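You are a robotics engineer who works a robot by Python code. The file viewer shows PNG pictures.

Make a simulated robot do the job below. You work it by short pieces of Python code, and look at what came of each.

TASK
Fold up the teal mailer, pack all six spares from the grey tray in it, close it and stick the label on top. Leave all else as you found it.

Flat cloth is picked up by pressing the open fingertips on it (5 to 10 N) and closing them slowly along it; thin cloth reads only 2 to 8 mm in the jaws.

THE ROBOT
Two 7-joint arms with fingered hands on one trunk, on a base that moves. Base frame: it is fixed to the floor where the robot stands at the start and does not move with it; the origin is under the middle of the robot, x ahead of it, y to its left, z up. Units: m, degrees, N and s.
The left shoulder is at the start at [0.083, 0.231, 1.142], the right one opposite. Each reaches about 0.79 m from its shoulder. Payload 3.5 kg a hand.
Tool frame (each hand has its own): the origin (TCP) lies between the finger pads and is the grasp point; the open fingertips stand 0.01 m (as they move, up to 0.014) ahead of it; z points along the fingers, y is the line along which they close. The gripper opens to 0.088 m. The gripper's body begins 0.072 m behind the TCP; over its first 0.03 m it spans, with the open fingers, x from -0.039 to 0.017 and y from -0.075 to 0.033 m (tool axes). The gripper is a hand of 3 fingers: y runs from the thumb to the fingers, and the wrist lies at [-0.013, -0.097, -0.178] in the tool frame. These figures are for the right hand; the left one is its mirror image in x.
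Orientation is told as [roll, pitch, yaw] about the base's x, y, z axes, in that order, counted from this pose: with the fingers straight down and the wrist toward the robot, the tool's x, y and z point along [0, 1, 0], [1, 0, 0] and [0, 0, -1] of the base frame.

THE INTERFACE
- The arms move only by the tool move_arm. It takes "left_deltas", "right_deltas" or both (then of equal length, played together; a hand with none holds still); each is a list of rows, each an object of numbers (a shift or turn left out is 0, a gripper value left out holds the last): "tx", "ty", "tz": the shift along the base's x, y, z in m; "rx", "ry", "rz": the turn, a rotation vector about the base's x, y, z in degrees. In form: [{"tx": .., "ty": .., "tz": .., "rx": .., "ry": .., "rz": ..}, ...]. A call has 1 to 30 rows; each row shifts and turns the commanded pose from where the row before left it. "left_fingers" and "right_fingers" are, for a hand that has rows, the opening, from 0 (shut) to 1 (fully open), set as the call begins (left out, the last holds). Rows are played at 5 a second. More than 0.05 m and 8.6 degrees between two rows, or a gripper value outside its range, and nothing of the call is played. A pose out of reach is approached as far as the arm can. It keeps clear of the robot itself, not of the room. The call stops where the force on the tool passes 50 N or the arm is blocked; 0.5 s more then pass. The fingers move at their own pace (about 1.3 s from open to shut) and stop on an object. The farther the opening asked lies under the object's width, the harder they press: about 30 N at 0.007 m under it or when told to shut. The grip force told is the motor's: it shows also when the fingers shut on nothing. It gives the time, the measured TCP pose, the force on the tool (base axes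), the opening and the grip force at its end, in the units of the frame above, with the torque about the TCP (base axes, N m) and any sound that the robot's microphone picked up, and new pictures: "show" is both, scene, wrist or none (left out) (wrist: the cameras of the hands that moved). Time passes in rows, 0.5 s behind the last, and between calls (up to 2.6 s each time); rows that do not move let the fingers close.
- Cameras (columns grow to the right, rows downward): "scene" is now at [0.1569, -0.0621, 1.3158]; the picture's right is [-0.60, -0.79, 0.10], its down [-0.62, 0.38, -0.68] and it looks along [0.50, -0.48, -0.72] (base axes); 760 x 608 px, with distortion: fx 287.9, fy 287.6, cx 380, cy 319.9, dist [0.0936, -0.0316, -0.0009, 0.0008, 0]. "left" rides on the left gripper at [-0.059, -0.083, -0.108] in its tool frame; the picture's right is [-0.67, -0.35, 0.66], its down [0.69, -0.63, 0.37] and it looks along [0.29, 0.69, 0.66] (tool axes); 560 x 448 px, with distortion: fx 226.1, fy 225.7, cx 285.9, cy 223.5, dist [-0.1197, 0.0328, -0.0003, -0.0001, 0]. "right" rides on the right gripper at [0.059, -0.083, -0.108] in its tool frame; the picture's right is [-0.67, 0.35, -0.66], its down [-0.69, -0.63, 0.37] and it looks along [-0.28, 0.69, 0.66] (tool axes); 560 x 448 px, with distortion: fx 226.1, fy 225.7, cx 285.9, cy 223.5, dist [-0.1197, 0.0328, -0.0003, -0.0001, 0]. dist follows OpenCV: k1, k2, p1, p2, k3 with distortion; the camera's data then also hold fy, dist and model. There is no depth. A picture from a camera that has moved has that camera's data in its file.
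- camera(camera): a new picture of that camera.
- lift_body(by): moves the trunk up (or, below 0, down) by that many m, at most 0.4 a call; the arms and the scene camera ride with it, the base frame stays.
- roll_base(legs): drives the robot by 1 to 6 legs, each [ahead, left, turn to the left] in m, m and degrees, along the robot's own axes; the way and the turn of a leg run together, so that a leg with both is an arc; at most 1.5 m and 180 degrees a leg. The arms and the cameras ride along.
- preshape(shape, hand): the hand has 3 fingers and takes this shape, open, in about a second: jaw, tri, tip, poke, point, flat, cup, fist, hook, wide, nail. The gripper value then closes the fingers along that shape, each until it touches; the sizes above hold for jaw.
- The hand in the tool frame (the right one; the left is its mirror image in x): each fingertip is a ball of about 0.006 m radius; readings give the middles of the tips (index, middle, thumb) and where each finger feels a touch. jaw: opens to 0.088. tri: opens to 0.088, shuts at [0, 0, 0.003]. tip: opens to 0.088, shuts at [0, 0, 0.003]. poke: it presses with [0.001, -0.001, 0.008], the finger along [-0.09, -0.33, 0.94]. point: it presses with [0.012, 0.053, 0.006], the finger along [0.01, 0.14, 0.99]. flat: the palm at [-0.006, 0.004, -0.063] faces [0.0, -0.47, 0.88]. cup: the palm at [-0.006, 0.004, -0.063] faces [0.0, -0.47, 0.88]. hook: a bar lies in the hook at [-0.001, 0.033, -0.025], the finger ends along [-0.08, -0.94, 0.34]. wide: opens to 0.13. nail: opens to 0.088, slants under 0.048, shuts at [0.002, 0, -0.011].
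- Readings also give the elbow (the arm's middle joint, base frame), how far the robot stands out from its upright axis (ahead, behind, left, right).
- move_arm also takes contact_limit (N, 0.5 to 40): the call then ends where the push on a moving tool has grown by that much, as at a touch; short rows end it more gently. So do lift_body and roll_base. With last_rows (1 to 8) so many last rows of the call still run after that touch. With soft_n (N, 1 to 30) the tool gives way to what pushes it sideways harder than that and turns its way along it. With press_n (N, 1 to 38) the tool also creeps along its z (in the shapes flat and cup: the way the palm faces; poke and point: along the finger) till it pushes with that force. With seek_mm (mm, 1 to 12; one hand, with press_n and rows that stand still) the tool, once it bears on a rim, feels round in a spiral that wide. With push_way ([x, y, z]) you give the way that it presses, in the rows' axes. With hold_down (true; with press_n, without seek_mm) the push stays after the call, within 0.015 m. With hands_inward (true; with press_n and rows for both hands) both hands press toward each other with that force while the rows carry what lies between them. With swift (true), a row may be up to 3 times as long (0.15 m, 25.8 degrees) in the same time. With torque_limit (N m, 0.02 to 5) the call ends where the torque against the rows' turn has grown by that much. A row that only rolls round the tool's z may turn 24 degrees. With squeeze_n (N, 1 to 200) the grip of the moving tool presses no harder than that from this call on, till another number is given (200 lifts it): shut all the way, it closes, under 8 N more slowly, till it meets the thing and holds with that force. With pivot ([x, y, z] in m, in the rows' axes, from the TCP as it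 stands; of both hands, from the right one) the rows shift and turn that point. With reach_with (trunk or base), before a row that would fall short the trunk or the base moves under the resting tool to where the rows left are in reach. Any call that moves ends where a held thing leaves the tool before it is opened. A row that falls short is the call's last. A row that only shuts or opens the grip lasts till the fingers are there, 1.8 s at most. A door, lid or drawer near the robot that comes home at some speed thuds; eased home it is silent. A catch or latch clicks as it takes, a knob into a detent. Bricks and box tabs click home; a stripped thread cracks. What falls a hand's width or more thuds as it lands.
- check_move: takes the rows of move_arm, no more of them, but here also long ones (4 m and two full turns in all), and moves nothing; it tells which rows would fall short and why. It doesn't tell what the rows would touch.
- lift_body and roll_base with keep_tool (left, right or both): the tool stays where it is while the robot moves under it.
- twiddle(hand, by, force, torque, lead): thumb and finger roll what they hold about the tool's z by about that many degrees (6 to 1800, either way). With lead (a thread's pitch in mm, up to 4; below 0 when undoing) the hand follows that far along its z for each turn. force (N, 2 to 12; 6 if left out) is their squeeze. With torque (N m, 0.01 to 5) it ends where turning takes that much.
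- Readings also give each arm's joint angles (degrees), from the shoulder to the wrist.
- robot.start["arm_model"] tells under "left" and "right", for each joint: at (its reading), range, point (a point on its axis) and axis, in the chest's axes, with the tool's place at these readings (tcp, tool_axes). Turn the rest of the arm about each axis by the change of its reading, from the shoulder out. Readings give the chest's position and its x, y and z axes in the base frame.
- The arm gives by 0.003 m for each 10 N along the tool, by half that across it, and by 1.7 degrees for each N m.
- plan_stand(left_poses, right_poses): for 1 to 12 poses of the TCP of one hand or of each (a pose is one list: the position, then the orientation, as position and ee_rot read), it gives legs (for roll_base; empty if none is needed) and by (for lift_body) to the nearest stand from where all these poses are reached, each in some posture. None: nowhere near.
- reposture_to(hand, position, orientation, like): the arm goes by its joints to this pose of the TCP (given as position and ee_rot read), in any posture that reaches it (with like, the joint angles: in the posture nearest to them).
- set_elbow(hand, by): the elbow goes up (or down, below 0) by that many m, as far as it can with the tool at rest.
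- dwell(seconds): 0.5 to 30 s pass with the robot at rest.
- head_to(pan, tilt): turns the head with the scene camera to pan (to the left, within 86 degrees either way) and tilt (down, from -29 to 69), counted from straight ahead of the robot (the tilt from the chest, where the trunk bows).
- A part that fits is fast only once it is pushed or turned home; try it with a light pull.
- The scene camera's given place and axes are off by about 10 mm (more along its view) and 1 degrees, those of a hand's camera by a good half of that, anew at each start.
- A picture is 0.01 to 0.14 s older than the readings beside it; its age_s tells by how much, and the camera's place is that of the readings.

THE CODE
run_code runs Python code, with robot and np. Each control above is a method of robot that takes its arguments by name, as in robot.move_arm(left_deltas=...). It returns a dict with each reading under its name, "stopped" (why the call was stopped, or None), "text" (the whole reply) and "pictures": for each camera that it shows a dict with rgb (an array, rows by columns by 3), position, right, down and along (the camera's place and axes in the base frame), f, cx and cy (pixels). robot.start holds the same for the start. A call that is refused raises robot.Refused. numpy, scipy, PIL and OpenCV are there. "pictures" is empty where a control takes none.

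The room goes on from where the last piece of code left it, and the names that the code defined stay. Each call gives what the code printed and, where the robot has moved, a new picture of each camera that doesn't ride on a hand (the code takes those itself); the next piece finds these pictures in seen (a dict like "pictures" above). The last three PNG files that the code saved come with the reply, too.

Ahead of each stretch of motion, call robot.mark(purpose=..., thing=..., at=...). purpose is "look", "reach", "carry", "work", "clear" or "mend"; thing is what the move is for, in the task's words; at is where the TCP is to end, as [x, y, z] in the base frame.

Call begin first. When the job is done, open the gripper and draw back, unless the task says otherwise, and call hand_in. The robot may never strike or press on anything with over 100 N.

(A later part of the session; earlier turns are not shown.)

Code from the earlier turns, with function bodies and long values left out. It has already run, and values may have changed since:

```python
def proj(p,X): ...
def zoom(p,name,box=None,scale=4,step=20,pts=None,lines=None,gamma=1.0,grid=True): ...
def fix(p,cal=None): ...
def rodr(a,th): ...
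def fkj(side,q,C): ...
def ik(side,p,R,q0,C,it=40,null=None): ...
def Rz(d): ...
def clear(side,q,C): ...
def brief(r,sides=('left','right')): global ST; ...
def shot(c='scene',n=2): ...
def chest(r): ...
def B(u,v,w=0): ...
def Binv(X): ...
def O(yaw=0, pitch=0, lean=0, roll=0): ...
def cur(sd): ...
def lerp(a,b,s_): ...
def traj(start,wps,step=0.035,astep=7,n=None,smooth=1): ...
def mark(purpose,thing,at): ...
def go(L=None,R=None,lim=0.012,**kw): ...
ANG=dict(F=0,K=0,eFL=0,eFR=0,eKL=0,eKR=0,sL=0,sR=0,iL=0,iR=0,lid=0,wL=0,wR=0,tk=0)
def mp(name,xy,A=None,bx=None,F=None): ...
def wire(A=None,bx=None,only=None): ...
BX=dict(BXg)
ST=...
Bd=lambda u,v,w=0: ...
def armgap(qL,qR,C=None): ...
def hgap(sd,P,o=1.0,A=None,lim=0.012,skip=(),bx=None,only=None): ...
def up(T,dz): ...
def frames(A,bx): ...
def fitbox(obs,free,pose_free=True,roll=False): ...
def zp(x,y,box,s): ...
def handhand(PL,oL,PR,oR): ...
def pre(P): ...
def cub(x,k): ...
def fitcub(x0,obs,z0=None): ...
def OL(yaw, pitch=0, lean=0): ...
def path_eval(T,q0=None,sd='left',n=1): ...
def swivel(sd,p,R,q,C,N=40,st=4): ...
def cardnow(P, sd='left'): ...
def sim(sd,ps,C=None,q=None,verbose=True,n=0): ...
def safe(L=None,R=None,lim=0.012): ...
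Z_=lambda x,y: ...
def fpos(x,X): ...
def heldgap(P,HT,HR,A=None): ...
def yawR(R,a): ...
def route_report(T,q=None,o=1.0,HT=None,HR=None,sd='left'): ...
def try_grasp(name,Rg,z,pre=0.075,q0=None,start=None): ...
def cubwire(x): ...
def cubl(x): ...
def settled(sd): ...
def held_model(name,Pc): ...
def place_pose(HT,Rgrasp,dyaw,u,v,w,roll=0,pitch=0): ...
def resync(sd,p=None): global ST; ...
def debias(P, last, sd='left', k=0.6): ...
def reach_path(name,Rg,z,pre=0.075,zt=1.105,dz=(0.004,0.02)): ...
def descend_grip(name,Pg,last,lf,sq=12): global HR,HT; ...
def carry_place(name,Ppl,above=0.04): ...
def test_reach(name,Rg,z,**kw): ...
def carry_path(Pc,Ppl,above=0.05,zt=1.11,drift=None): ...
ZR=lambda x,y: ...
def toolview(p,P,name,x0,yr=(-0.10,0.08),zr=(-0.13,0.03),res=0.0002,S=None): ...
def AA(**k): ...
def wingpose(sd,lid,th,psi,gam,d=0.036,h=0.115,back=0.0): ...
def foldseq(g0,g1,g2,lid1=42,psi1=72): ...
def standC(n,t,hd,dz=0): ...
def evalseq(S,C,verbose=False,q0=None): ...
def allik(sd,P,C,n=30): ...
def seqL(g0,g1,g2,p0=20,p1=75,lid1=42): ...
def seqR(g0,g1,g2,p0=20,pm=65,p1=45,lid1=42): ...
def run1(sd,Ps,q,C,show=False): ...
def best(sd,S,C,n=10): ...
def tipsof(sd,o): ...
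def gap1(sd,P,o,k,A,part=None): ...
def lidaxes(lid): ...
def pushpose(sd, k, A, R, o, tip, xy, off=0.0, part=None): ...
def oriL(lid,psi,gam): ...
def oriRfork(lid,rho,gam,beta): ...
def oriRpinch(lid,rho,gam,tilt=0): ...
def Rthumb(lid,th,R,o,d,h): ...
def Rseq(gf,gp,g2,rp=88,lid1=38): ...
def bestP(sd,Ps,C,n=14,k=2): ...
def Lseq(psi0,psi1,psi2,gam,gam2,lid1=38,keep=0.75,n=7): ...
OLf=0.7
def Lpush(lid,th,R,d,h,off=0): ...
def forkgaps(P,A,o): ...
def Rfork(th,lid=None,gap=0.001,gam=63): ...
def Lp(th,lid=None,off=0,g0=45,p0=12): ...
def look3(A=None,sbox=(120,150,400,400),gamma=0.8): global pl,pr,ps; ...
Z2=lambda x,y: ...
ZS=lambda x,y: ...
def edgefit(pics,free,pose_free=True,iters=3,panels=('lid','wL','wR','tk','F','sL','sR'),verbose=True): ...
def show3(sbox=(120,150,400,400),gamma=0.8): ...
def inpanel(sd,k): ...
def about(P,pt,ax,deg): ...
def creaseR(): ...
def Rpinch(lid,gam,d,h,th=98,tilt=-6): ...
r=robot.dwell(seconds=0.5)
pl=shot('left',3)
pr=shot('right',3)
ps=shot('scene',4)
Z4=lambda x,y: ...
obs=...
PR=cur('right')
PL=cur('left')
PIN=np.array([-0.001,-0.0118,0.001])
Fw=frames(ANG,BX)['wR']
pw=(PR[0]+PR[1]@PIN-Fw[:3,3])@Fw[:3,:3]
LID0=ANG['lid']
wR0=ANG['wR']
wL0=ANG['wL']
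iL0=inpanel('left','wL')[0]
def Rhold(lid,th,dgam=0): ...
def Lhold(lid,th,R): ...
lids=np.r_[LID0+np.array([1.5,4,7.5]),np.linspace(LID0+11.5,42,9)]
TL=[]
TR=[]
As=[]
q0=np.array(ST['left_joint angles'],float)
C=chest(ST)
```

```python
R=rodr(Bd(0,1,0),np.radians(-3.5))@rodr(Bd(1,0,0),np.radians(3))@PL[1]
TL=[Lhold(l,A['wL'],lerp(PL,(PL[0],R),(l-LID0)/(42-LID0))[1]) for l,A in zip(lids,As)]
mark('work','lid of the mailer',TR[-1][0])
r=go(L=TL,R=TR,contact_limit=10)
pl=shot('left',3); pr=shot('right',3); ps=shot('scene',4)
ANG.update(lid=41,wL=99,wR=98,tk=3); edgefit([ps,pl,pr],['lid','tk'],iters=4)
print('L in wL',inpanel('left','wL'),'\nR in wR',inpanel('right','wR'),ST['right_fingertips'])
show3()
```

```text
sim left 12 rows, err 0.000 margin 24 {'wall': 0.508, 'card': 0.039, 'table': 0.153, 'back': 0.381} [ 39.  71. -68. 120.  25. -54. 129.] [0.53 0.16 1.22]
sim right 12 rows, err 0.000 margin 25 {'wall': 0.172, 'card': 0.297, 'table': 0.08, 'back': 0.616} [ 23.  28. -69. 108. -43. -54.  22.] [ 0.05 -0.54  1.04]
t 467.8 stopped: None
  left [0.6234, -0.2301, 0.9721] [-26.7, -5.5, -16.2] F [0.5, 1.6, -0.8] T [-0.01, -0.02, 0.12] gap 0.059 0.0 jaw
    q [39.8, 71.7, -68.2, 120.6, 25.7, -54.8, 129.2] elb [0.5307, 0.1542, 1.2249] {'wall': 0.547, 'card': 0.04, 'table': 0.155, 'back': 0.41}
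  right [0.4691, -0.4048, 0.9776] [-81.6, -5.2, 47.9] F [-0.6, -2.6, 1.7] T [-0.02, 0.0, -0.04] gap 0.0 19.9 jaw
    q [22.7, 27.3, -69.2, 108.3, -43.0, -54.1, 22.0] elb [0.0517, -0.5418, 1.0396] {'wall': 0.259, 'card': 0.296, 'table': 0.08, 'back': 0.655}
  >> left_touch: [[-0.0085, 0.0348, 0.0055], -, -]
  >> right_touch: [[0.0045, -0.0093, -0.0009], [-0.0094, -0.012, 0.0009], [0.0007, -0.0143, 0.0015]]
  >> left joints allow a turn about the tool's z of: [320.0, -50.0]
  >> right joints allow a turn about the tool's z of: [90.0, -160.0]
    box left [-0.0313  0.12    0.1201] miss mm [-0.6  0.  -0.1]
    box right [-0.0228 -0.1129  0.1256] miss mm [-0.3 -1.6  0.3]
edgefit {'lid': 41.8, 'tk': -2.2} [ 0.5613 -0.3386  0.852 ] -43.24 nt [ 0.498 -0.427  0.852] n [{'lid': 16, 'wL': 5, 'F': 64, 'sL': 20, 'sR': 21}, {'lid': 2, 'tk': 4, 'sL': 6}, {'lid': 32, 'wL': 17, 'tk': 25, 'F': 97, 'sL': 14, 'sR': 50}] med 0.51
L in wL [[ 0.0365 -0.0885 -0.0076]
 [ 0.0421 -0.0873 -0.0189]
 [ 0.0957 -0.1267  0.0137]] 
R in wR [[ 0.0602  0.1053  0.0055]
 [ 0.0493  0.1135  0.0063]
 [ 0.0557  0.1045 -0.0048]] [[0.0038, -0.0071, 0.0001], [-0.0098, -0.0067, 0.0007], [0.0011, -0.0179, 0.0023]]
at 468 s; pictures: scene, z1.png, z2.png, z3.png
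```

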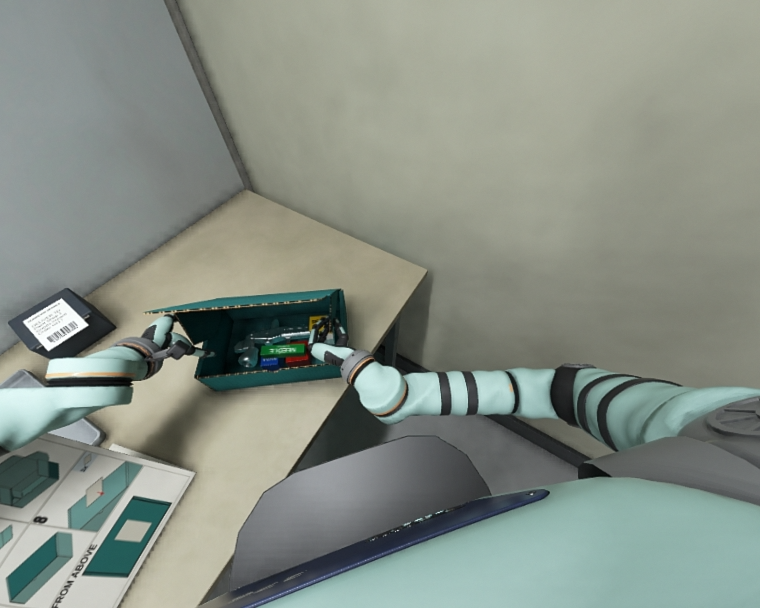

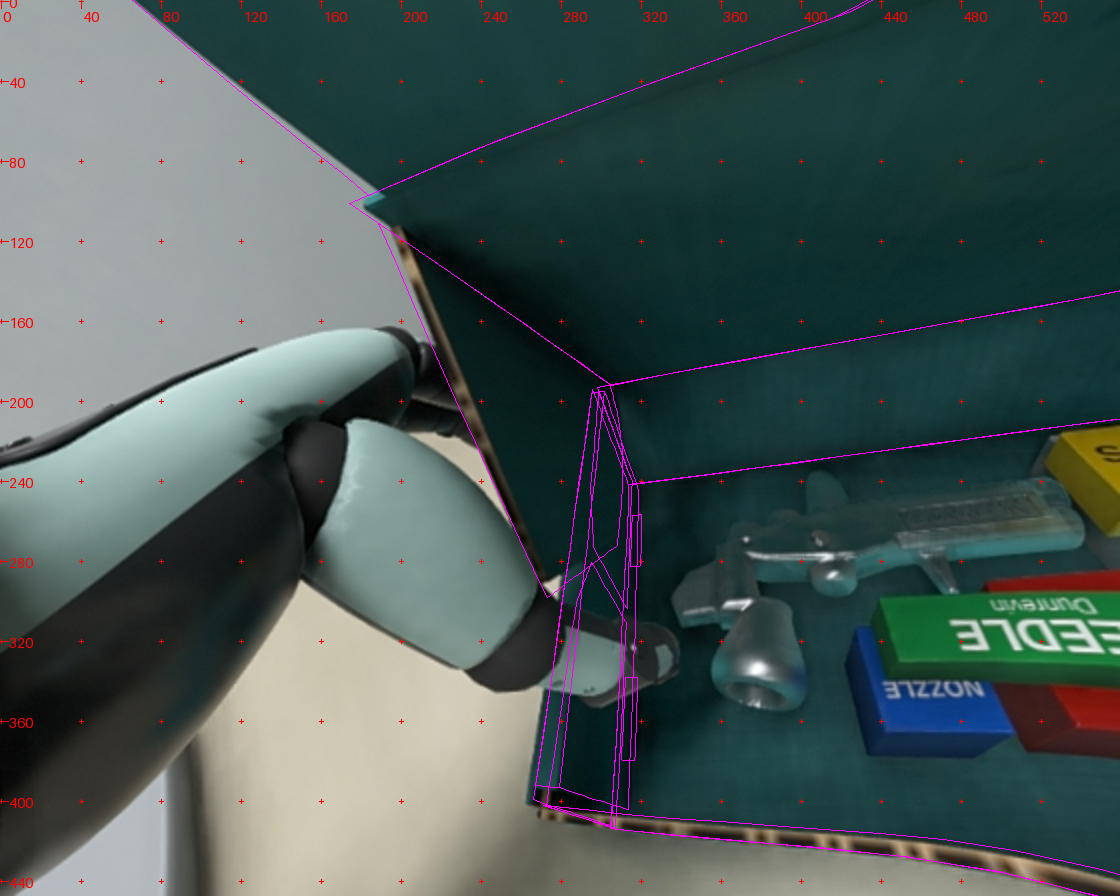

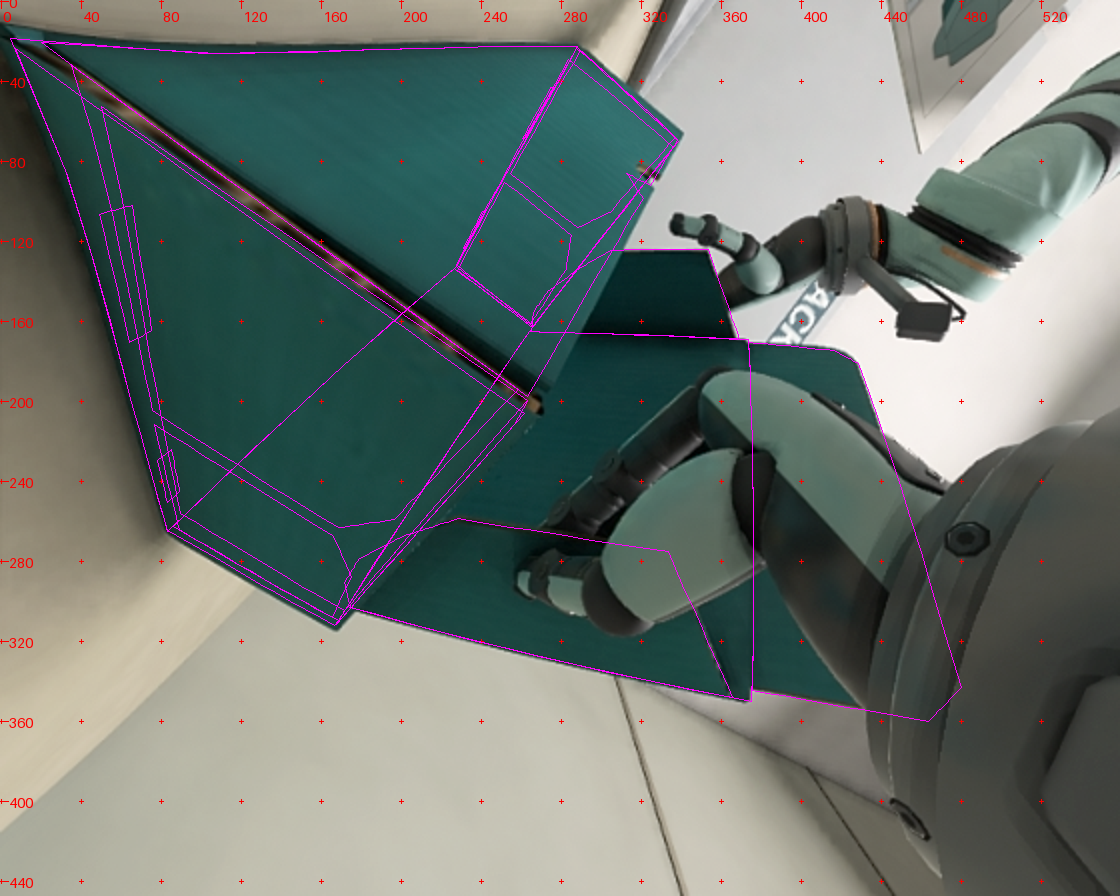

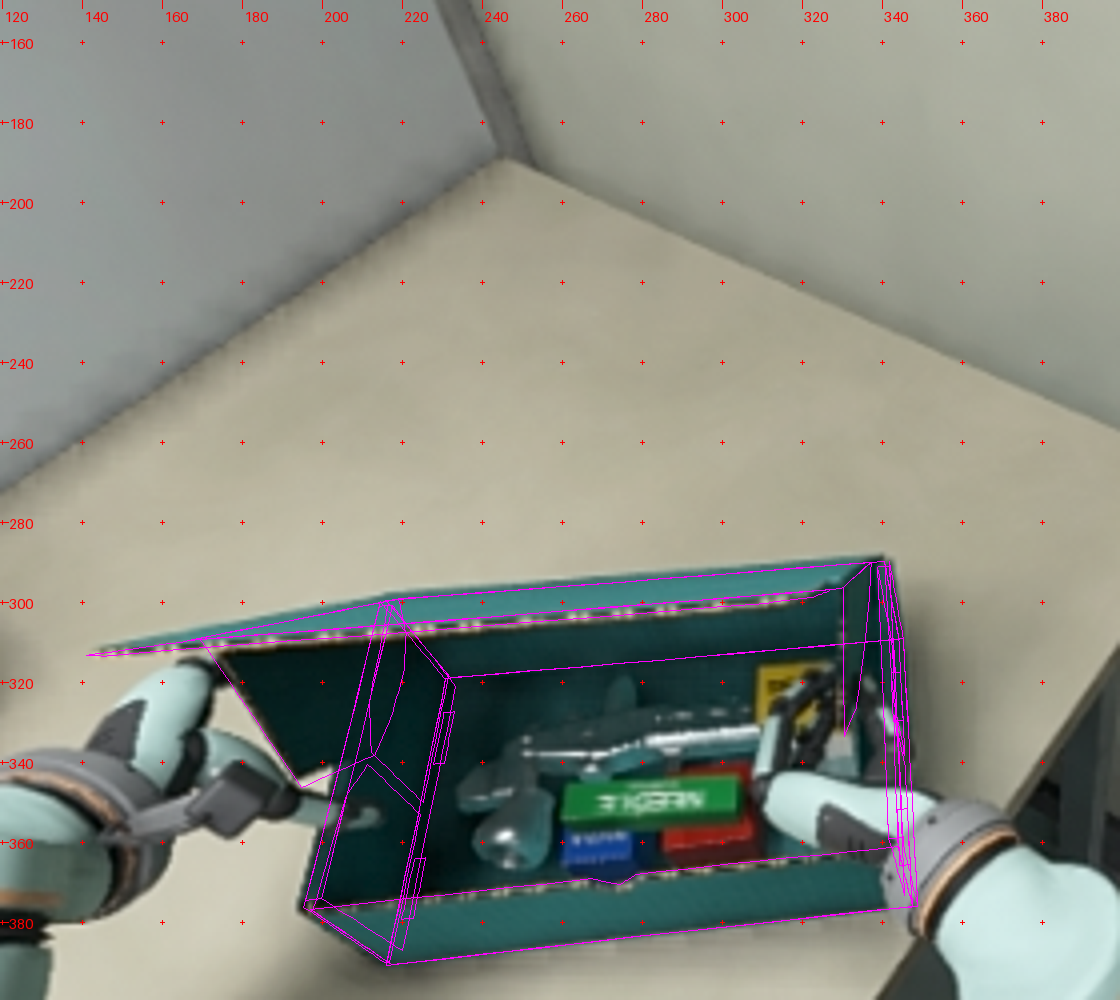

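```python
ANG.update(lid=42,tk=0,wL=98,wR=97); LID1=42.0
PL=cur('left'); PR=cur('right'); q0=np.array(ST['left_joint angles'],float); C=chest(ST)
def mingap(sd,Ps,o,A,skip=()):
    g={}
    for P in Ps:
        for k,v in hgap(sd,P,o,A=A,lim=0.03,skip=skip).items():
            if k not in g or v[0]<g[k][0]: g[k]=v
    return g
A89=AA(wL=89,wR=91)
def Ltuck(lid,tk,pitch,d,v,yaw=8,off=0,o=None):
    return pushpose('left','tk',AA(lid=lid,tk=tk),O(yaw,pitch),o or OLf,'thumb',(d,v),off,part='thumb')
P0=Ltuck(42,0,0,0.067,-0.02,off=0.012); print(Binv(P0[0]))
for w1 in ((-0.005,0.03,0.005),(-0.012,0.03,0.01),(-0.02,0.025,0.01)):
  for w2 in ((-0.015,0.06,0.05),(-0.03,0.06,0.06),(0.0,0.07,0.06)):
    W=[(PL[0]+Bd(*w1),PL[1]),(PL[0]+Bd(*w2),PL[1]),(B(-0.035,0.195,0.27),lerp(PL,P0,0.15)[1]),(B(-0.02,0.14,0.325),lerp(PL,P0,0.5)[1]),(B(-0.012,0.02,0.32),P0[1]),P0]
    T=traj(PL,W,step=0.008,astep=3)
    print(w1,w2,run1('left',T,q0,C)[:3],mingap('left',T[2:-3],OLf,A89))
```

```text
[-0.0235 -0.0149  0.2817]
(-0.005, 0.03, 0.005) (-0.015, 0.06, 0.05) (0.0, 17, 0.034) {'tk': (22.1, 'cam'), 'wL': (-0.6, 'thumb20'), 'tL': (28.9, 'thumb0'), 'iL': (29.9, 'thumb0')}
(-0.005, 0.03, 0.005) (-0.03, 0.06, 0.06) (0.0, 16, 0.035) {'tk': (24.5, 'cam'), 'wL': (-0.4, 'thumb20'), 'tL': (29.0, 'thumb0'), 'iL': (30.0, 'thumb0')}
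(-0.005, 0.03, 0.005) (0.0, 0.07, 0.06) (0.0, 17, 0.034) {'tk': (16.3, 'cam'), 'wL': (-0.6, 'thumb20'), 'tL': (29.0, 'thumb0'), 'iL': (29.9, 'thumb0')}
(-0.012, 0.03, 0.01) (-0.015, 0.06, 0.05) (0.0, 17, 0.039) {'tk': (25.8, 'cam'), 'wL': (3.8, 'thumb20')}
(-0.012, 0.03, 0.01) (-0.03, 0.06, 0.06) (0.0, 16, 0.039) {'tk': (27.0, 'cam'), 'wL': (3.8, 'thumb20')}
(-0.012, 0.03, 0.01) (0.0, 0.07, 0.06) (0.0, 17, 0.038) {'tk': (19.7, 'cam'), 'wL': (3.8, 'thumb20')}
(-0.02, 0.025, 0.01) (-0.015, 0.06, 0.05) (0.0, 17, 0.04) {'wL': (9.6, 'index0'), 'tk': (27.4, 'thumb0')}
(-0.02, 0.025, 0.01) (-0.03, 0.06, 0.06) (0.0, 16, 0.039) {'wL': (9.7, 'index0'), 'tk': (27.5, 'thumb0')}
(-0.02, 0.025, 0.01) (0.0, 0.07, 0.06) (0.0, 17, 0.04) {'wL': (9.5, 'index0'), 'tk': (22.6, 'cam')}
at 468 s; pictures: none, as the robot has not moved
```

```python
VT=-0.02
def LE(lid,tk,d,gap=0.002,pmin=0,yaw=8):
    # thumb on the tuck, pitch so that the fingertips stand 'gap' over the lid
    A=AA(lid=lid,tk=tk); lo,hi=pmin,70
    P=Ltuck(lid,tk,pmin,d,VT,yaw)
    def fg(P):
        F=frames(A,BX)['lid']; t=tipsof('left',OLf); return min(-((P[0]+P[1]@t[k]-F[:3,3])@F[:3,2]) for k in ('index','middle'))-0.0084
    if fg(P)>gap: return P,pmin
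    for i in range(10):
        p=(lo+hi)/2; P=Ltuck(lid,tk,p,d,VT,yaw)
        if fg(P)>gap: hi=p
        else: lo=p
    return P,p
S1=[(42,t,0.067-0.007*t/82) for t in np.linspace(0,82,13)]
S2=[(42+24*s,82+29*s**0.8,0.060-0.004*s) for s in np.linspace(0,1,8)[1:]]
E1=[LE(*s,pmin=8*s[1]/82) for s in S1]; E2=[LE(*s) for s in S2]
P0=Ltuck(42,0,0,0.067,VT,off=0.012)
W=[(PL[0]+Bd(-0.02,0.025,0.01),PL[1]),(PL[0]+Bd(-0.02,0.06,0.055),PL[1]),(B(-0.035,0.195,0.265),lerp(PL,P0,0.15)[1]),(B(-0.02,0.14,0.32),lerp(PL,P0,0.5)[1]),(B(-0.012,0.01,0.312),P0[1]),P0]
TX=traj(PL,W[:1],step=0.012); TX+=traj(TX[-1],W[1:],step=0.026,astep=6)
print(len(TX),mingap('left',traj(PL,W,step=0.006,astep=3)[3:-3],OLf,A89))
q=run1('left',TX,q0,C,show=False); print(q[:4]); q=q[4]; qR=np.array(ST['right_joint angles'],float)
for s,(P,p) in zip(S1+S2,E1+E2):
    q,e=ik('left',*P,q,C); A=AA(lid=s[0],tk=s[1],wL=89,wR=91); F=frames(A,BX)['lid']
    print(np.round(s[:2]),round(p),(Binv(P[0])*1000).round(0),q.round(0),round(clear('left',q,C)['card'],3),hgap('left',P,OLf,A=A,lim=0.012),handhand(P,OLf,PR,0)[0],armgap(q,qR)[0],'hf',((P[0]+P[1]@tipsof('left',OLf)['index']-F[:3,3])@F[:3,0]).round(3),'tuck tip',Binv(mp('tk',(0.077,0,-0.0024),A=A)[0]).round(3))
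```

```text
18 {'wL': (9.5, 'index0'), 'tk': (24.6, 'thumb0')}
(0.0, 17, 0.041, 9)
[42.  0.] 0 [-32. -15. 274.] [ 87.  55. -79. 126.  85. -98. 123.] 0.184 {'tk': (0.0, 'thumb0')} 122.6 0.172 hf 0.198 tuck tip [-0.08  -0.     0.275]
[42.  7.] 1 [-38. -15. 269.] [ 87.  55. -80. 128.  83. -98. 125.] 0.181 {'tk': (0.0, 'thumb0')} 117.5 0.167 hf 0.199 tuck tip [-0.086 -0.     0.269]
[42. 14.] 1 [-43. -15. 263.] [ 86.  55. -81. 130.  82. -99. 127.] 0.178 {'tk': (0.0, 'thumb0')} 112.2 0.16 hf 0.199 tuck tip [-0.092 -0.     0.261]
[42. 20.] 2 [-48. -15. 257.] [  85.   55.  -81.  131.   80. -100.  128.] 0.173 {'tk': (0.0, 'thumb0')} 106.7 0.154 hf 0.197 tuck tip [-0.097 -0.     0.254]
[42. 27.] 3 [-51. -15. 250.] [  84.   55.  -82.  132.   78. -100.  130.] 0.169 {'tk': (0.0, 'thumb0')} 101.0 0.148 hf 0.195 tuck tip [-0.101 -0.     0.245]
[42. 34.] 3 [-54. -15. 244.] [  83.   54.  -83.  132.   76. -101.  131.] 0.163 {'tk': (0.0, 'thumb0')} 95.2 0.141 hf 0.192 tuck tip [-0.104 -0.     0.237]
[42. 41.] 4 [-56. -15. 237.] [  82.   54.  -84.  133.   74. -102.  132.] 0.158 {'tk': (0.0, 'thumb0')} 89.4 0.134 hf 0.189 tuck tip [-0.106 -0.     0.228]
[42. 48.] 5 [-57. -15. 230.] [  81.   53.  -85.  133.   72. -102.  133.] 0.152 {'lid': (7.6, 'middle0'), 'tk': (0.0, 'thumb0')} 83.7 0.128 hf 0.184 tuck tip [-0.107 -0.     0.219]
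[42. 55.] 5 [-57. -15. 223.] [  80.   53.  -85.  133.   70. -102.  134.] 0.146 {'lid': (2.3, 'middle0'), 'tk': (0.0, 'thumb0')} 78.1 0.121 hf 0.18 tuck tip [-0.106 -0.     0.209]
[42. 62.] 11 [-57. -15. 219.] [  78.   52.  -87.  135.   63. -107.  139.] 0.135 {'lid': (2.0, 'middle0'), 'tk': (0.0, 'thumb0')} 72.7 0.113 hf 0.179 tuck tip [-0.105 -0.     0.2  ]
[42. 68.] 16 [-56. -15. 215.] [  76.   51.  -90.  137.   56. -111.  144.] 0.122 {'lid': (2.0, 'middle0'), 'tk': (0.0, 'thumb0')} 67.6 0.099 hf 0.179 tuck tip [-0.103 -0.     0.191]
[42. 75.] 21 [-54. -15. 211.] [  74.   49.  -92.  137.   50. -116.  147.] 0.109 {'lid': (2.0, 'middle0'), 'tk': (0.0, 'thumb0')} 63.0 0.087 hf 0.178 tuck tip [-0.099 -0.     0.183]
[42. 82.] 26 [-52. -16. 207.] [  72.   48.  -94.  137.   45. -119.  150.] 0.096 {'lid': (2.0, 'middle0'), 'tk': (0.0, 'thumb0')} 59.0 0.076 hf 0.176 tuck tip [-0.095 -0.     0.175]
[45. 88.] 32 [-56. -16. 195.] [  68.   46.  -97.  136.   37. -125.  153.] 0.074 {'lid': (2.0, 'middle0'), 'tk': (0.0, 'thumb0')} 51.8 0.057 hf 0.173 tuck tip [-0.095 -0.     0.157]
[49. 93.] 35 [-59. -16. 182.] [  66.   44. -100.  134.   31. -127.  156.] 0.059 {'lid': (2.0, 'middle0'), 'tk': (0.0, 'thumb0')} 48.2 0.044 hf 0.168 tuck tip [-0.094 -0.     0.142]
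[52. 97.] 37 [-61. -16. 170.] [  64.   43. -102.  132.   27. -129.  157.] 0.05 {'lid': (2.0, 'middle0'), 'tk': (0.0, 'thumb0')} 40.4 0.035 hf 0.162 tuck tip [-0.093 -0.     0.127]
[ 56. 101.] 39 [-62. -16. 158.] [  62.   42. -104.  130.   24. -129.  159.] 0.043 {'lid': (2.0, 'middle0'), 'tk': (0.0, 'thumb0')} 33.9 0.028 hf 0.156 tuck tip [-0.091 -0.     0.114]
[ 59. 104.] 40 [-61. -16. 147.] [  61.   41. -105.  128.   21. -129.  160.] 0.038 {'lid': (2.0, 'middle0'), 'tk': (0.0, 'thumb0')} 29.4 0.024 hf 0.15 tuck tip [-0.088 -0.     0.101]
[ 63. 108.] 41 [-61. -16. 136.] [  60.   39. -107.  125.   19. -129.  161.] 0.034 {'lid': (2.0, 'middle0'), 'tk': (0.0, 'thumb0')} 26.6 0.021 hf 0.144 tuck tip [-0.084 -0.     0.089]
[ 66. 111.] 42 [-59. -16. 126.] [  60.   38. -108.  123.   17. -129.  162.] 0.031 {'lid': (2.0, 'middle0'), 'tk': (0.0, 'thumb0')} 25.5 0.019 hf 0.138 tuck tip [-0.08  -0.     0.078]
at 468 s; pictures: none, as the robot has not moved
```

```python
for VT in (-0.05,-0.02,0.01):
  for yaw in (8,-5,-15,-25):
    P0=Ltuck(42,0,0,0.067,VT,yaw,off=0.012)
    W=[(PL[0]+Bd(-0.02,0.025,0.01),PL[1]),(PL[0]+Bd(-0.02,0.06,0.055),PL[1]),(B(-0.035,0.195,0.265),lerp(PL,P0,0.15)[1]),(B(-0.02,0.14,0.32),lerp(PL,P0,0.5)[1]),(B(-0.012,VT+0.03,0.312),P0[1]),P0]
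    Ps=traj(PL,W,step=0.026,astep=6)+[LE(*s,pmin=8*s[1]/82,yaw=yaw)[0] for s in S1[::3]]+[LE(*s,yaw=yaw)[0] for s in S2[::2]]
    r_=run1('left',Ps,q0,C); print(VT,yaw,r_[:3],r_[4].round(0),fkj('left',r_[4],C)[2][3].round(2),handhand(Ps[-5],OLf,PR,0))
```

```text
-0.05 8 (0.0, 2, 0.041) [  64.   31. -110.  120.   28. -137.  170.] [ 0.55 -0.06  1.18] (np.float64(36.8), 'thumb0', 'middle60')
-0.05 -5 (0.0, 8, 0.022) [  56.   41. -104.  123.   -2. -106.  144.] [ 0.55 -0.    1.17] (np.float64(36.8), 'thumb0', 'middle60')
-0.05 -15 (0.0, 7, 0.003) [ 47.  47. -95. 123. -21. -82. 129.] [0.54 0.05 1.15] (np.float64(36.8), 'thumb0', 'middle60')
-0.05 -25 (0.0, 7, -0.009) [ 30.  50. -76. 121. -40. -51. 114.] [0.5  0.11 1.12] (np.float64(36.8), 'thumb0', 'middle60')
-0.02 8 (0.0, 7, 0.032) [  60.   38. -108.  123.   18. -129.  163.] [ 0.55 -0.02  1.17] (np.float64(59.0), 'thumb0', 'middle60')
-0.02 -5 (0.0, 6, 0.01) [ 50.  48. -98. 125. -10. -96. 137.] [0.55 0.04 1.16] (np.float64(59.0), 'thumb0', 'middle60')
-0.02 -15 (0.0, 6, -0.003) [ 40.  53. -88. 124. -27. -72. 124.] [0.53 0.09 1.15] (np.float64(59.0), 'thumb0', 'middle60')
-0.02 -25 (0.0, 6, -0.005) [ 20.  52. -64. 121. -45. -39. 108.] [0.47 0.14 1.11] (np.float64(59.0), 'thumb0', 'middle60')
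0.01 8 (0.0, 6, 0.019) [  55.   45. -104.  124.    7. -119.  154.] [0.55 0.02 1.17] (np.float64(85.3), 'thumb0', 'middle60')
0.01 -5 (0.0, 5, 0.006) [ 44.  54. -92. 126. -16. -87. 132.] [0.54 0.09 1.16] (np.float64(85.3), 'thumb0', 'middle60')
0.01 -15 (0.0, 5, -0.003) [ 33.  58. -79. 124. -32. -62. 121.] [0.52 0.13 1.15] (np.float64(85.3), 'thumb0', 'middle60')
0.01 -25 (0.0, 6, 0.005) [ 10.  53. -51. 120. -47. -27. 102.] [0.44 0.17 1.1 ] (np.float64(85.3), 'thumb0', 'middle60')
at 468 s; pictures: none, as the robot has not moved
```

```python
for OLf in (0.75,0.82,0.88,0.95):
  for VT,yaw in ((-0.03,8),(-0.03,3),(-0.045,3)):
    P0=Ltuck(42,0,0,0.067,VT,yaw,off=0.012)
    W=[(PL[0]+Bd(-0.02,0.025,0.01),PL[1]),(PL[0]+Bd(-0.02,0.06,0.055),PL[1]),(B(-0.035,0.195,0.265),lerp(PL,P0,0.15)[1]),(B(-0.02,0.14,0.32),lerp(PL,P0,0.5)[1]),(B(-0.012,VT+0.03,0.312),P0[1]),P0]
    E=[LE(*s,pmin=8*s[1]/82,yaw=yaw) for s in S1[::3]]+[LE(*s,yaw=yaw) for s in S2[::2]]
    Ps=traj(PL,W,step=0.026,astep=6)+[e[0] for e in E]
    r_=run1('left',Ps,q0,C); print(OLf,VT,yaw,r_[:3],r_[4].round(0),[round(e[1]) for e in E],handhand(Ps[-5],OLf,PR,0)[0],[hgap('left',e[0],OLf,A=AA(lid=s[0],tk=s[1]),lim=0.005).get('tk') for e,s in zip(E[-4:],S2[::2])])
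OLf=0.7
```

```text
0.75 -0.03 8 (0.0, 10, 0.041) [  62.   38. -106.  123.   24. -124.  159.] [0, 2, 4, 6, 17, 22, 28, 32, 36] 50.9 [(0.0, 'thumb0'), (0.0, 'thumb0'), (0.0, 'thumb0'), (0.0, 'thumb0')]
0.75 -0.03 3 (0.0, 10, 0.032) [  59.   42. -103.  125.   14. -113.  148.] [0, 2, 4, 6, 16, 20, 27, 31, 35] 50.9 [(0.0, 'thumb0'), (0.0, 'thumb0'), (0.0, 'thumb0'), (0.0, 'thumb0')]
0.75 -0.045 3 (0.0, 11, 0.039) [  62.   38. -105.  124.   18. -117.  152.] [0, 2, 4, 6, 16, 20, 27, 31, 35] 40.0 [(0.0, 'thumb0'), (0.0, 'thumb0'), (0.0, 'thumb0'), (0.0, 'thumb0')]
0.82 -0.03 8 (0.0, 13, 0.041) [  63.   40. -102.  124.   27. -116.  153.] [0, 2, 4, 6, 10, 14, 20, 25, 29] 50.9 [(0.0, 'thumb0'), (0.0, 'thumb0'), (0.0, 'thumb0'), (0.0, 'thumb0')]
0.82 -0.03 3 (0.0, 12, 0.037) [  60.   43.  -99.  125.   20. -107.  143.] [0, 2, 4, 6, 8, 13, 19, 24, 29] 50.9 [(0.0, 'thumb0'), (0.0, 'thumb0'), (0.0, 'thumb0'), (0.0, 'thumb0')]
0.82 -0.045 3 (0.0, 13, 0.041) [  63.   40. -101.  124.   23. -110.  146.] [0, 2, 4, 6, 8, 13, 19, 24, 29] 40.0 [(0.0, 'thumb0'), (0.0, 'thumb0'), (0.0, 'thumb0'), (0.0, 'thumb0')]
0.88 -0.03 8 (0.0, 13, 0.041) [  64.   41.  -99.  124.   30. -112.  148.] [0, 2, 4, 6, 8, 9, 15, 21, 25] 50.9 [(0.0, 'thumb0'), (0.0, 'thumb0'), (0.0, 'thumb0'), (0.0, 'thumb0')]
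0.88 -0.03 3 (0.0, 13, 0.041) [  61.   44.  -97.  125.   24. -103.  139.] [0, 2, 4, 6, 8, 8, 14, 20, 25] 50.9 [(0.0, 'thumb0'), (0.0, 'thumb0'), (0.0, 'thumb0'), (0.0, 'thumb0')]
0.88 -0.045 3 (0.0, 14, 0.041) [  63.   40.  -99.  124.   27. -106.  143.] [0, 2, 4, 6, 8, 8, 14, 20, 25] 40.0 [(0.0, 'thumb0'), (0.0, 'thumb0'), (0.0, 'thumb0'), (0.0, 'thumb0')]
0.95 -0.03 8 (0.0, 14, 0.041) [  64.   42.  -97.  124.   33. -108.  145.] [0, 2, 4, 6, 8, 4, 11, 16, 21] 50.9 [(0.0, 'thumb0'), (0.0, 'thumb0'), (0.0, 'thumb0'), (0.1, 'thumb50')]
0.95 -0.03 3 (0.0, 13, 0.041) [  62.   44.  -95.  124.   28. -100.  137.] [0, 2, 4, 6, 8, 3, 10, 16, 21] 50.9 [(0.0, 'thumb0'), (0.0, 'thumb0'), (0.0, 'thumb0'), (0.1, 'thumb50')]
0.95 -0.045 3 (0.0, 14, 0.041) [  64.   41.  -97.  123.   30. -103.  140.] [0, 2, 4, 6, 8, 3, 10, 16, 21] 40.0 [(0.0, 'thumb0'), (0.0, 'thumb0'), (0.0, 'thumb0'), (0.1, 'thumb50')]
at 468 s; pictures: none, as the robot has not moved
```

```python
OLf=0.86; VT=-0.04; YW=4
P0=Ltuck(42,0,0,0.067,VT,YW,off=0.012)
W=[(PL[0]+Bd(-0.018,0.025,0.01),PL[1]),(PL[0]+Bd(-0.02,0.062,0.055),PL[1]),(B(-0.035,0.198,0.265),lerp(PL,P0,0.15)[1]),(B(-0.02,0.14,0.322),lerp(PL,P0,0.5)[1]),(B(-0.010,VT+0.03,0.315),P0[1]),P0]
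TX=[lerp(PL,W[0],s) for s in (0.15,0.35,0.65,1.0)]; TX+=traj(TX[-1],W[1:],step=0.028,astep=6)
print(len(TX),mingap('left',traj(PL,W,step=0.006,astep=3)[2:-3],OLf,A89))
TRh=[(PR[0]+Bd(0,-0.006*min(1,(i+1)/4),0),PR[1]) for i in range(len(TX))]
mark('reach','tuck flap of the lid',P0[0])
r=go(L=TX,R=TRh,lf=OLf)
pl=shot('left',3); pr=shot('right',3); ps=shot('scene',4)
ANG.update(wL=89,wR=91); edgefit([ps,pl,pr],['lid','tk'],iters=4)
print('L in tk',inpanel('left','tk'),'\nR in wR',inpanel('right','wR'))
show3()
```

```text
19 {'lid': (26.3, 'index35'), 'tk': (23.2, 'thumb0'), 'wL': (9.0, 'index0')}
sim left 19 rows, err 0.000 margin 17 {'wall': 0.404, 'card': 0.04, 'table': 0.155, 'back': 0.365} [ 89.  51. -79. 122.  85. -95. 117.] [ 0.58 -0.03  1.35]
sim right 19 rows, err 0.000 margin 35 {'wall': 0.255, 'card': 0.3, 'table': 0.081, 'back': 0.657} [ 22.  29. -69. 109. -43. -54.  23.] [ 0.05 -0.55  1.04]
t 472.9 stopped: None
  left [0.5237, -0.3534, 1.133] [0.2, -0.2, -39.6] F [0.5, 0.6, -0.5] T [0.01, 0.02, -0.02] gap 0.0733 0.1 jaw
    q [88.9, 52.3, -79.0, 123.3, 84.9, -94.8, 117.5] elb [0.5792, -0.0235, 1.3519] {'wall': 0.407, 'card': 0.189, 'table': 0.325, 'back': 0.392}
  right [0.4658, -0.4089, 0.9751] [-81.5, -5.3, 47.9] F [-0.8, -1.8, 0.9] T [-0.05, 0.03, -0.05] gap 0.0 20.8 jaw
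    q [22.3, 28.3, -69.1, 109.2, -43.1, -53.9, 21.9] elb [0.0449, -0.5457, 1.0364] {'wall': 0.255, 'card': 0.302, 'table': 0.083, 'back': 0.66}
  >> right_touch: [[0.0037, -0.0112, -0.0011], [-0.0095, -0.011, -0.0003], [0.0011, -0.014, 0.0017]]
  >> left joints allow a turn about the tool's z of: [140.0, -90.0]
  >> right joints allow a turn about the tool's z of: [100.0, -170.0]
    box left [-0.0173 -0.0365  0.281 ] miss mm [-0.5  1.  -0.7]
    box right [-0.0215 -0.1166  0.1231] miss mm [ 0.8  0.3 -2.5]
edgefit {'lid': 41.4, 'tk': 1.0} [ 0.5617 -0.3382  0.852 ] -43.23 nt [ 0.498 -0.426  0.852] n [{'lid': 22, 'wL': 15, 'wR': 1, 'F': 75, 'sL': 22, 'sR': 18}, {'lid': 36, 'wL': 1, 'wR': 2, 'tk': 16, 'F': 26, 'sL': 13, 'sR': 7}, {'lid': 32, 'wL': 21, 'wR': 1, 'tk': 25, 'F': 100, 'sL': 14, 'sR': 51}] med 0.76
L in tk [[ 0.0071 -0.0389 -0.0823]
 [ 0.007  -0.0265 -0.0811]
 [ 0.0668 -0.04   -0.0179]] 
R in wR [[ 0.0623  0.1039  0.0064]
 [ 0.0502  0.111   0.0065]
 [ 0.0579  0.1019 -0.0038]]
at 473 s; pictures: scene, z1.png, z2.png, z3.png
```

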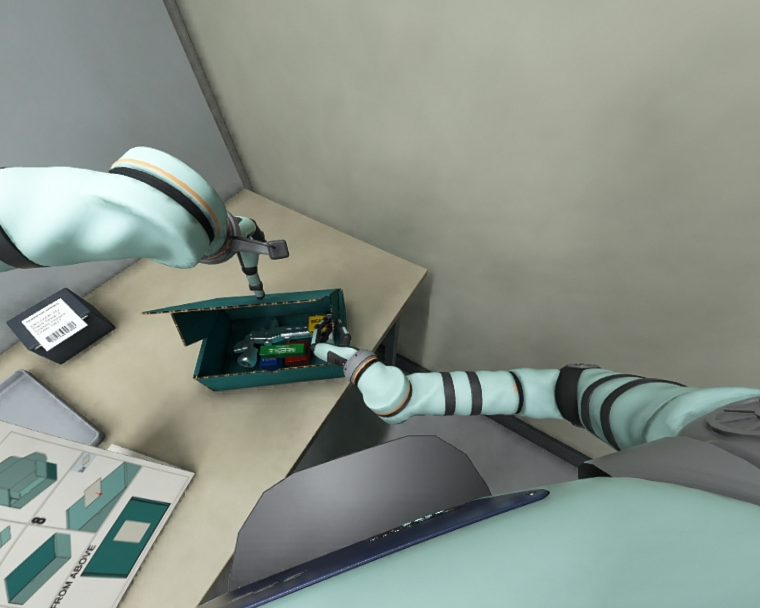

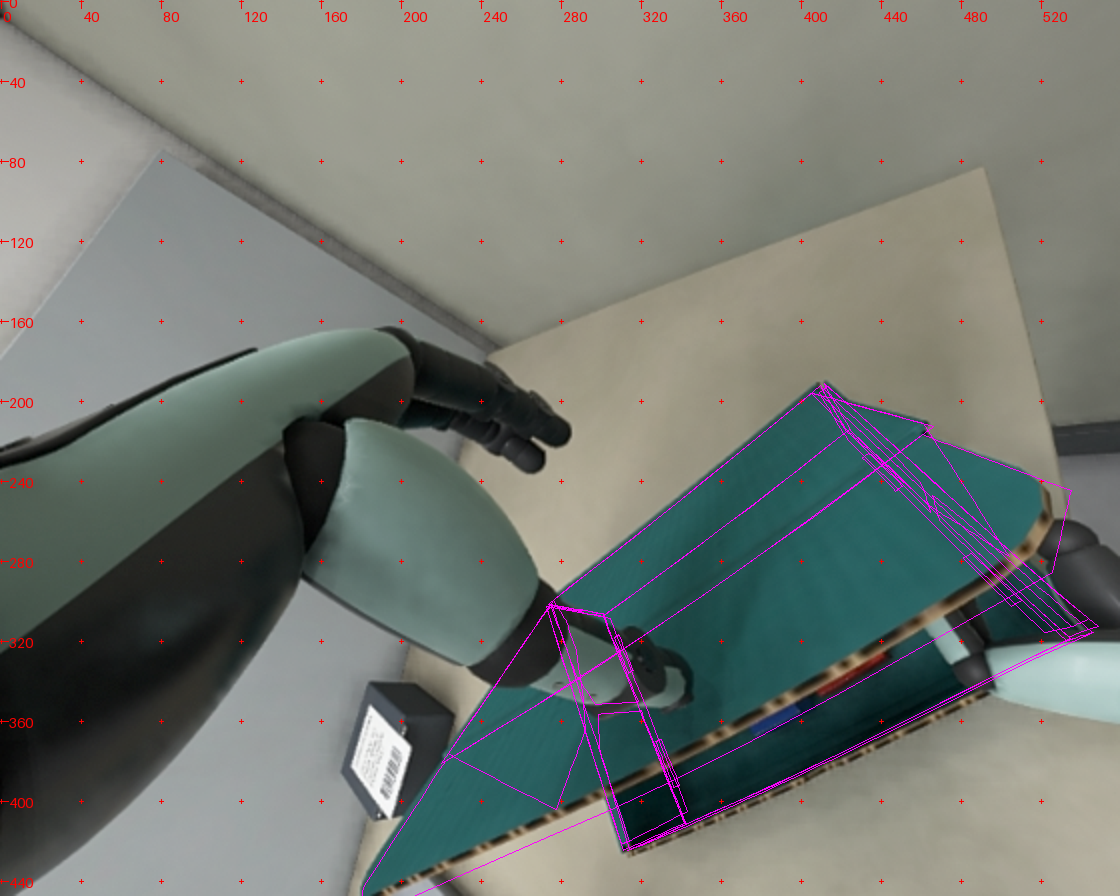

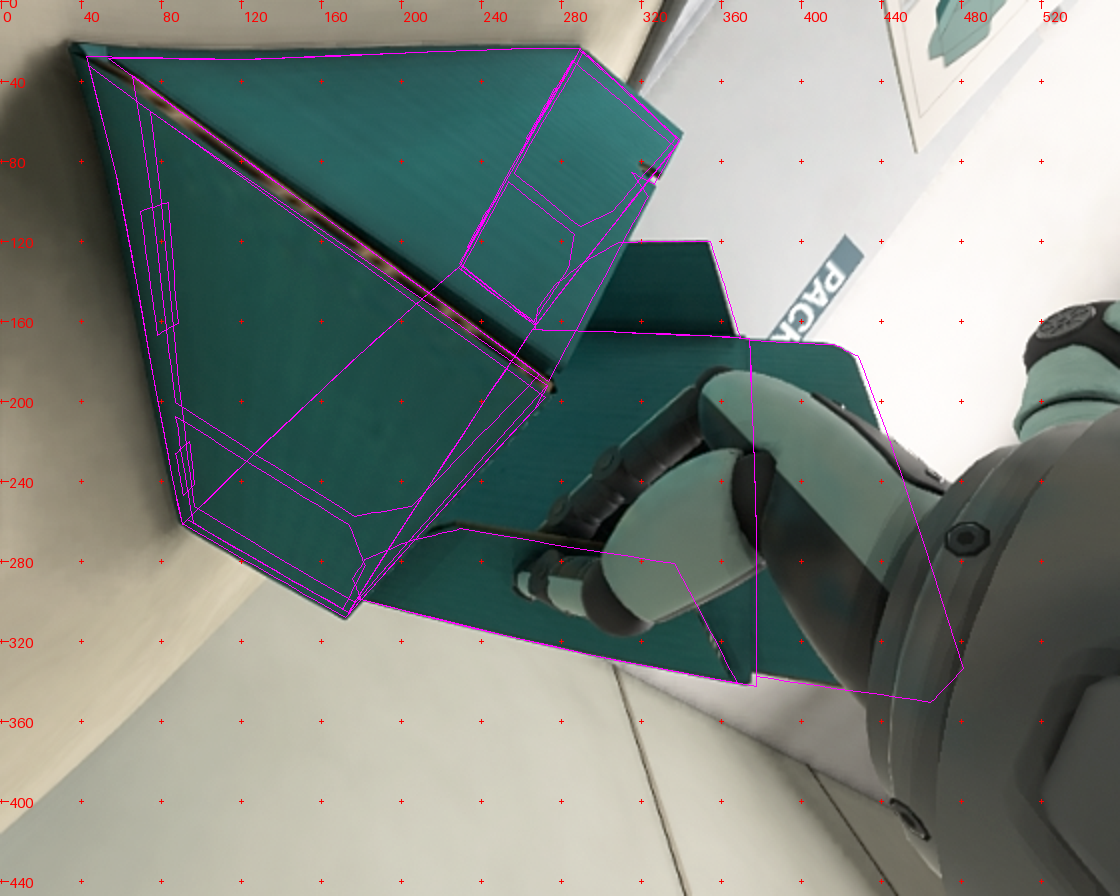

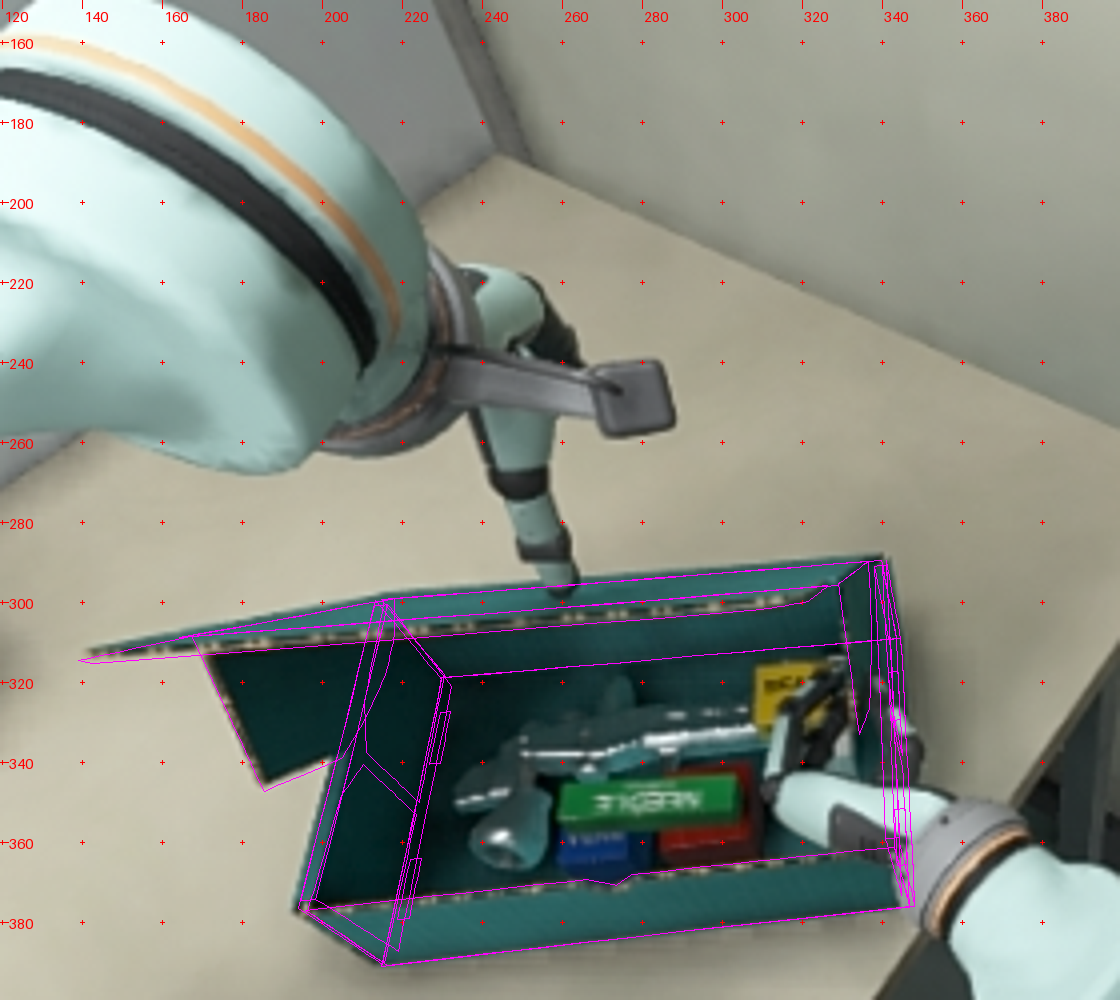

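```python
ANG.update(lid=41.5,tk=-1); LID1=41.5
PL=cur('left')
TL=[Ltuck(LID1,t,8*max(t,0)/82,0.064-0.004*max(t,0)/35,VT,YW) for t in (-5,-1,4,10,16,22,28,35)]
mark('work','tuck flap of the lid',TL[-1][0])
r=go(L=TL); brief(r,['right'])
pl=shot('left',3); pr=shot('right',3); ps=shot('scene',4)
ANG.update(tk=33); edgefit([ps,pl,pr],['lid','tk'],iters=4)
print('L in tk',inpanel('left','tk'),'\nR in wR',inpanel('right','wR'))
show3()
```

```text
sim left 8 rows, err 0.000 margin 14 {'wall': 0.405, 'card': 0.163, 'table': 0.285, 'back': 0.389} [ 84.  51. -83. 130.  75. -98. 127.] [ 0.58 -0.02  1.32]
t 475.0 stopped: None
  left [0.5073, -0.3371, 1.0976] [-0.1, -2.7, -39.5] F [0.4, 0.1, 5.7] T [0.21, 0.21, -0.07] gap 0.0755 0.0 jaw
    q [84.5, 52.1, -82.2, 129.7, 76.0, -97.2, 125.5] elb [0.5832, -0.0212, 1.3264] {'wall': 0.429, 'card': 0.165, 'table': 0.289, 'back': 0.388}
  >> left_touch: [-, -, [-0.0016, -0.0535, 0.0066]]
  >> right_touch: [[0.0046, -0.0113, -0.0009], [-0.0093, -0.0104, 0.0002], [0.0028, -0.0136, 0.0022]]
  >> left joints allow a turn about the tool's z of: [170.0, -30.0]
    box left [-0.0404 -0.0364  0.2456] miss mm [ 1.4 -0.5  1.7]
t 475.0 stopped: None
  right [0.4664, -0.4091, 0.9751] [-81.6, -5.4, 48.0] F [0.3, -0.9, -1.5] T [-0.02, -0.03, -0.02] gap 0.0 19.9 jaw
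    q [22.2, 28.2, -69.1, 109.0, -43.6, -53.8, 22.3] elb [0.0484, -0.5453, 1.0365] {'wall': 0.255, 'card': 0.301, 'table': 0.082, 'back': 0.66}
  >> left_touch: [-, -, [-0.0016, -0.0535, 0.0066]]
  >> right_touch: [[0.0046, -0.0113, -0.0009], [-0.0093, -0.0104, 0.0002], [0.0028, -0.0136, 0.0022]]
  >> left joints allow a turn about the tool's z of: [170.0, -30.0]
edgefit {'lid': 44.7, 'tk': 25.9} [ 0.567  -0.3388  0.852 ] -42.46 nt [ 0.503 -0.428  0.852] n [{'wL': 5, 'wR': 2, 'tk': 25, 'F': 73, 'sL': 20, 'sR': 18}, {'lid': 38, 'wR': 3, 'tk': 34, 'F': 40, 'sL': 3, 'sR': 2}, {'lid': 30, 'wL': 19, 'tk': 40, 'F': 86, 'sL': 8, 'sR': 28}] med 0.6
L in tk [[-0.0221 -0.0415 -0.0444]
 [-0.0218 -0.029  -0.0433]
 [ 0.0619 -0.0404 -0.0114]] 
R in wR [[ 0.0591  0.1107  0.0024]
 [ 0.0487  0.1178  0.0044]
 [ 0.0558  0.1089 -0.0064]]
at 475 s; pictures: scene, z1.png, z2.png, z3.png
```

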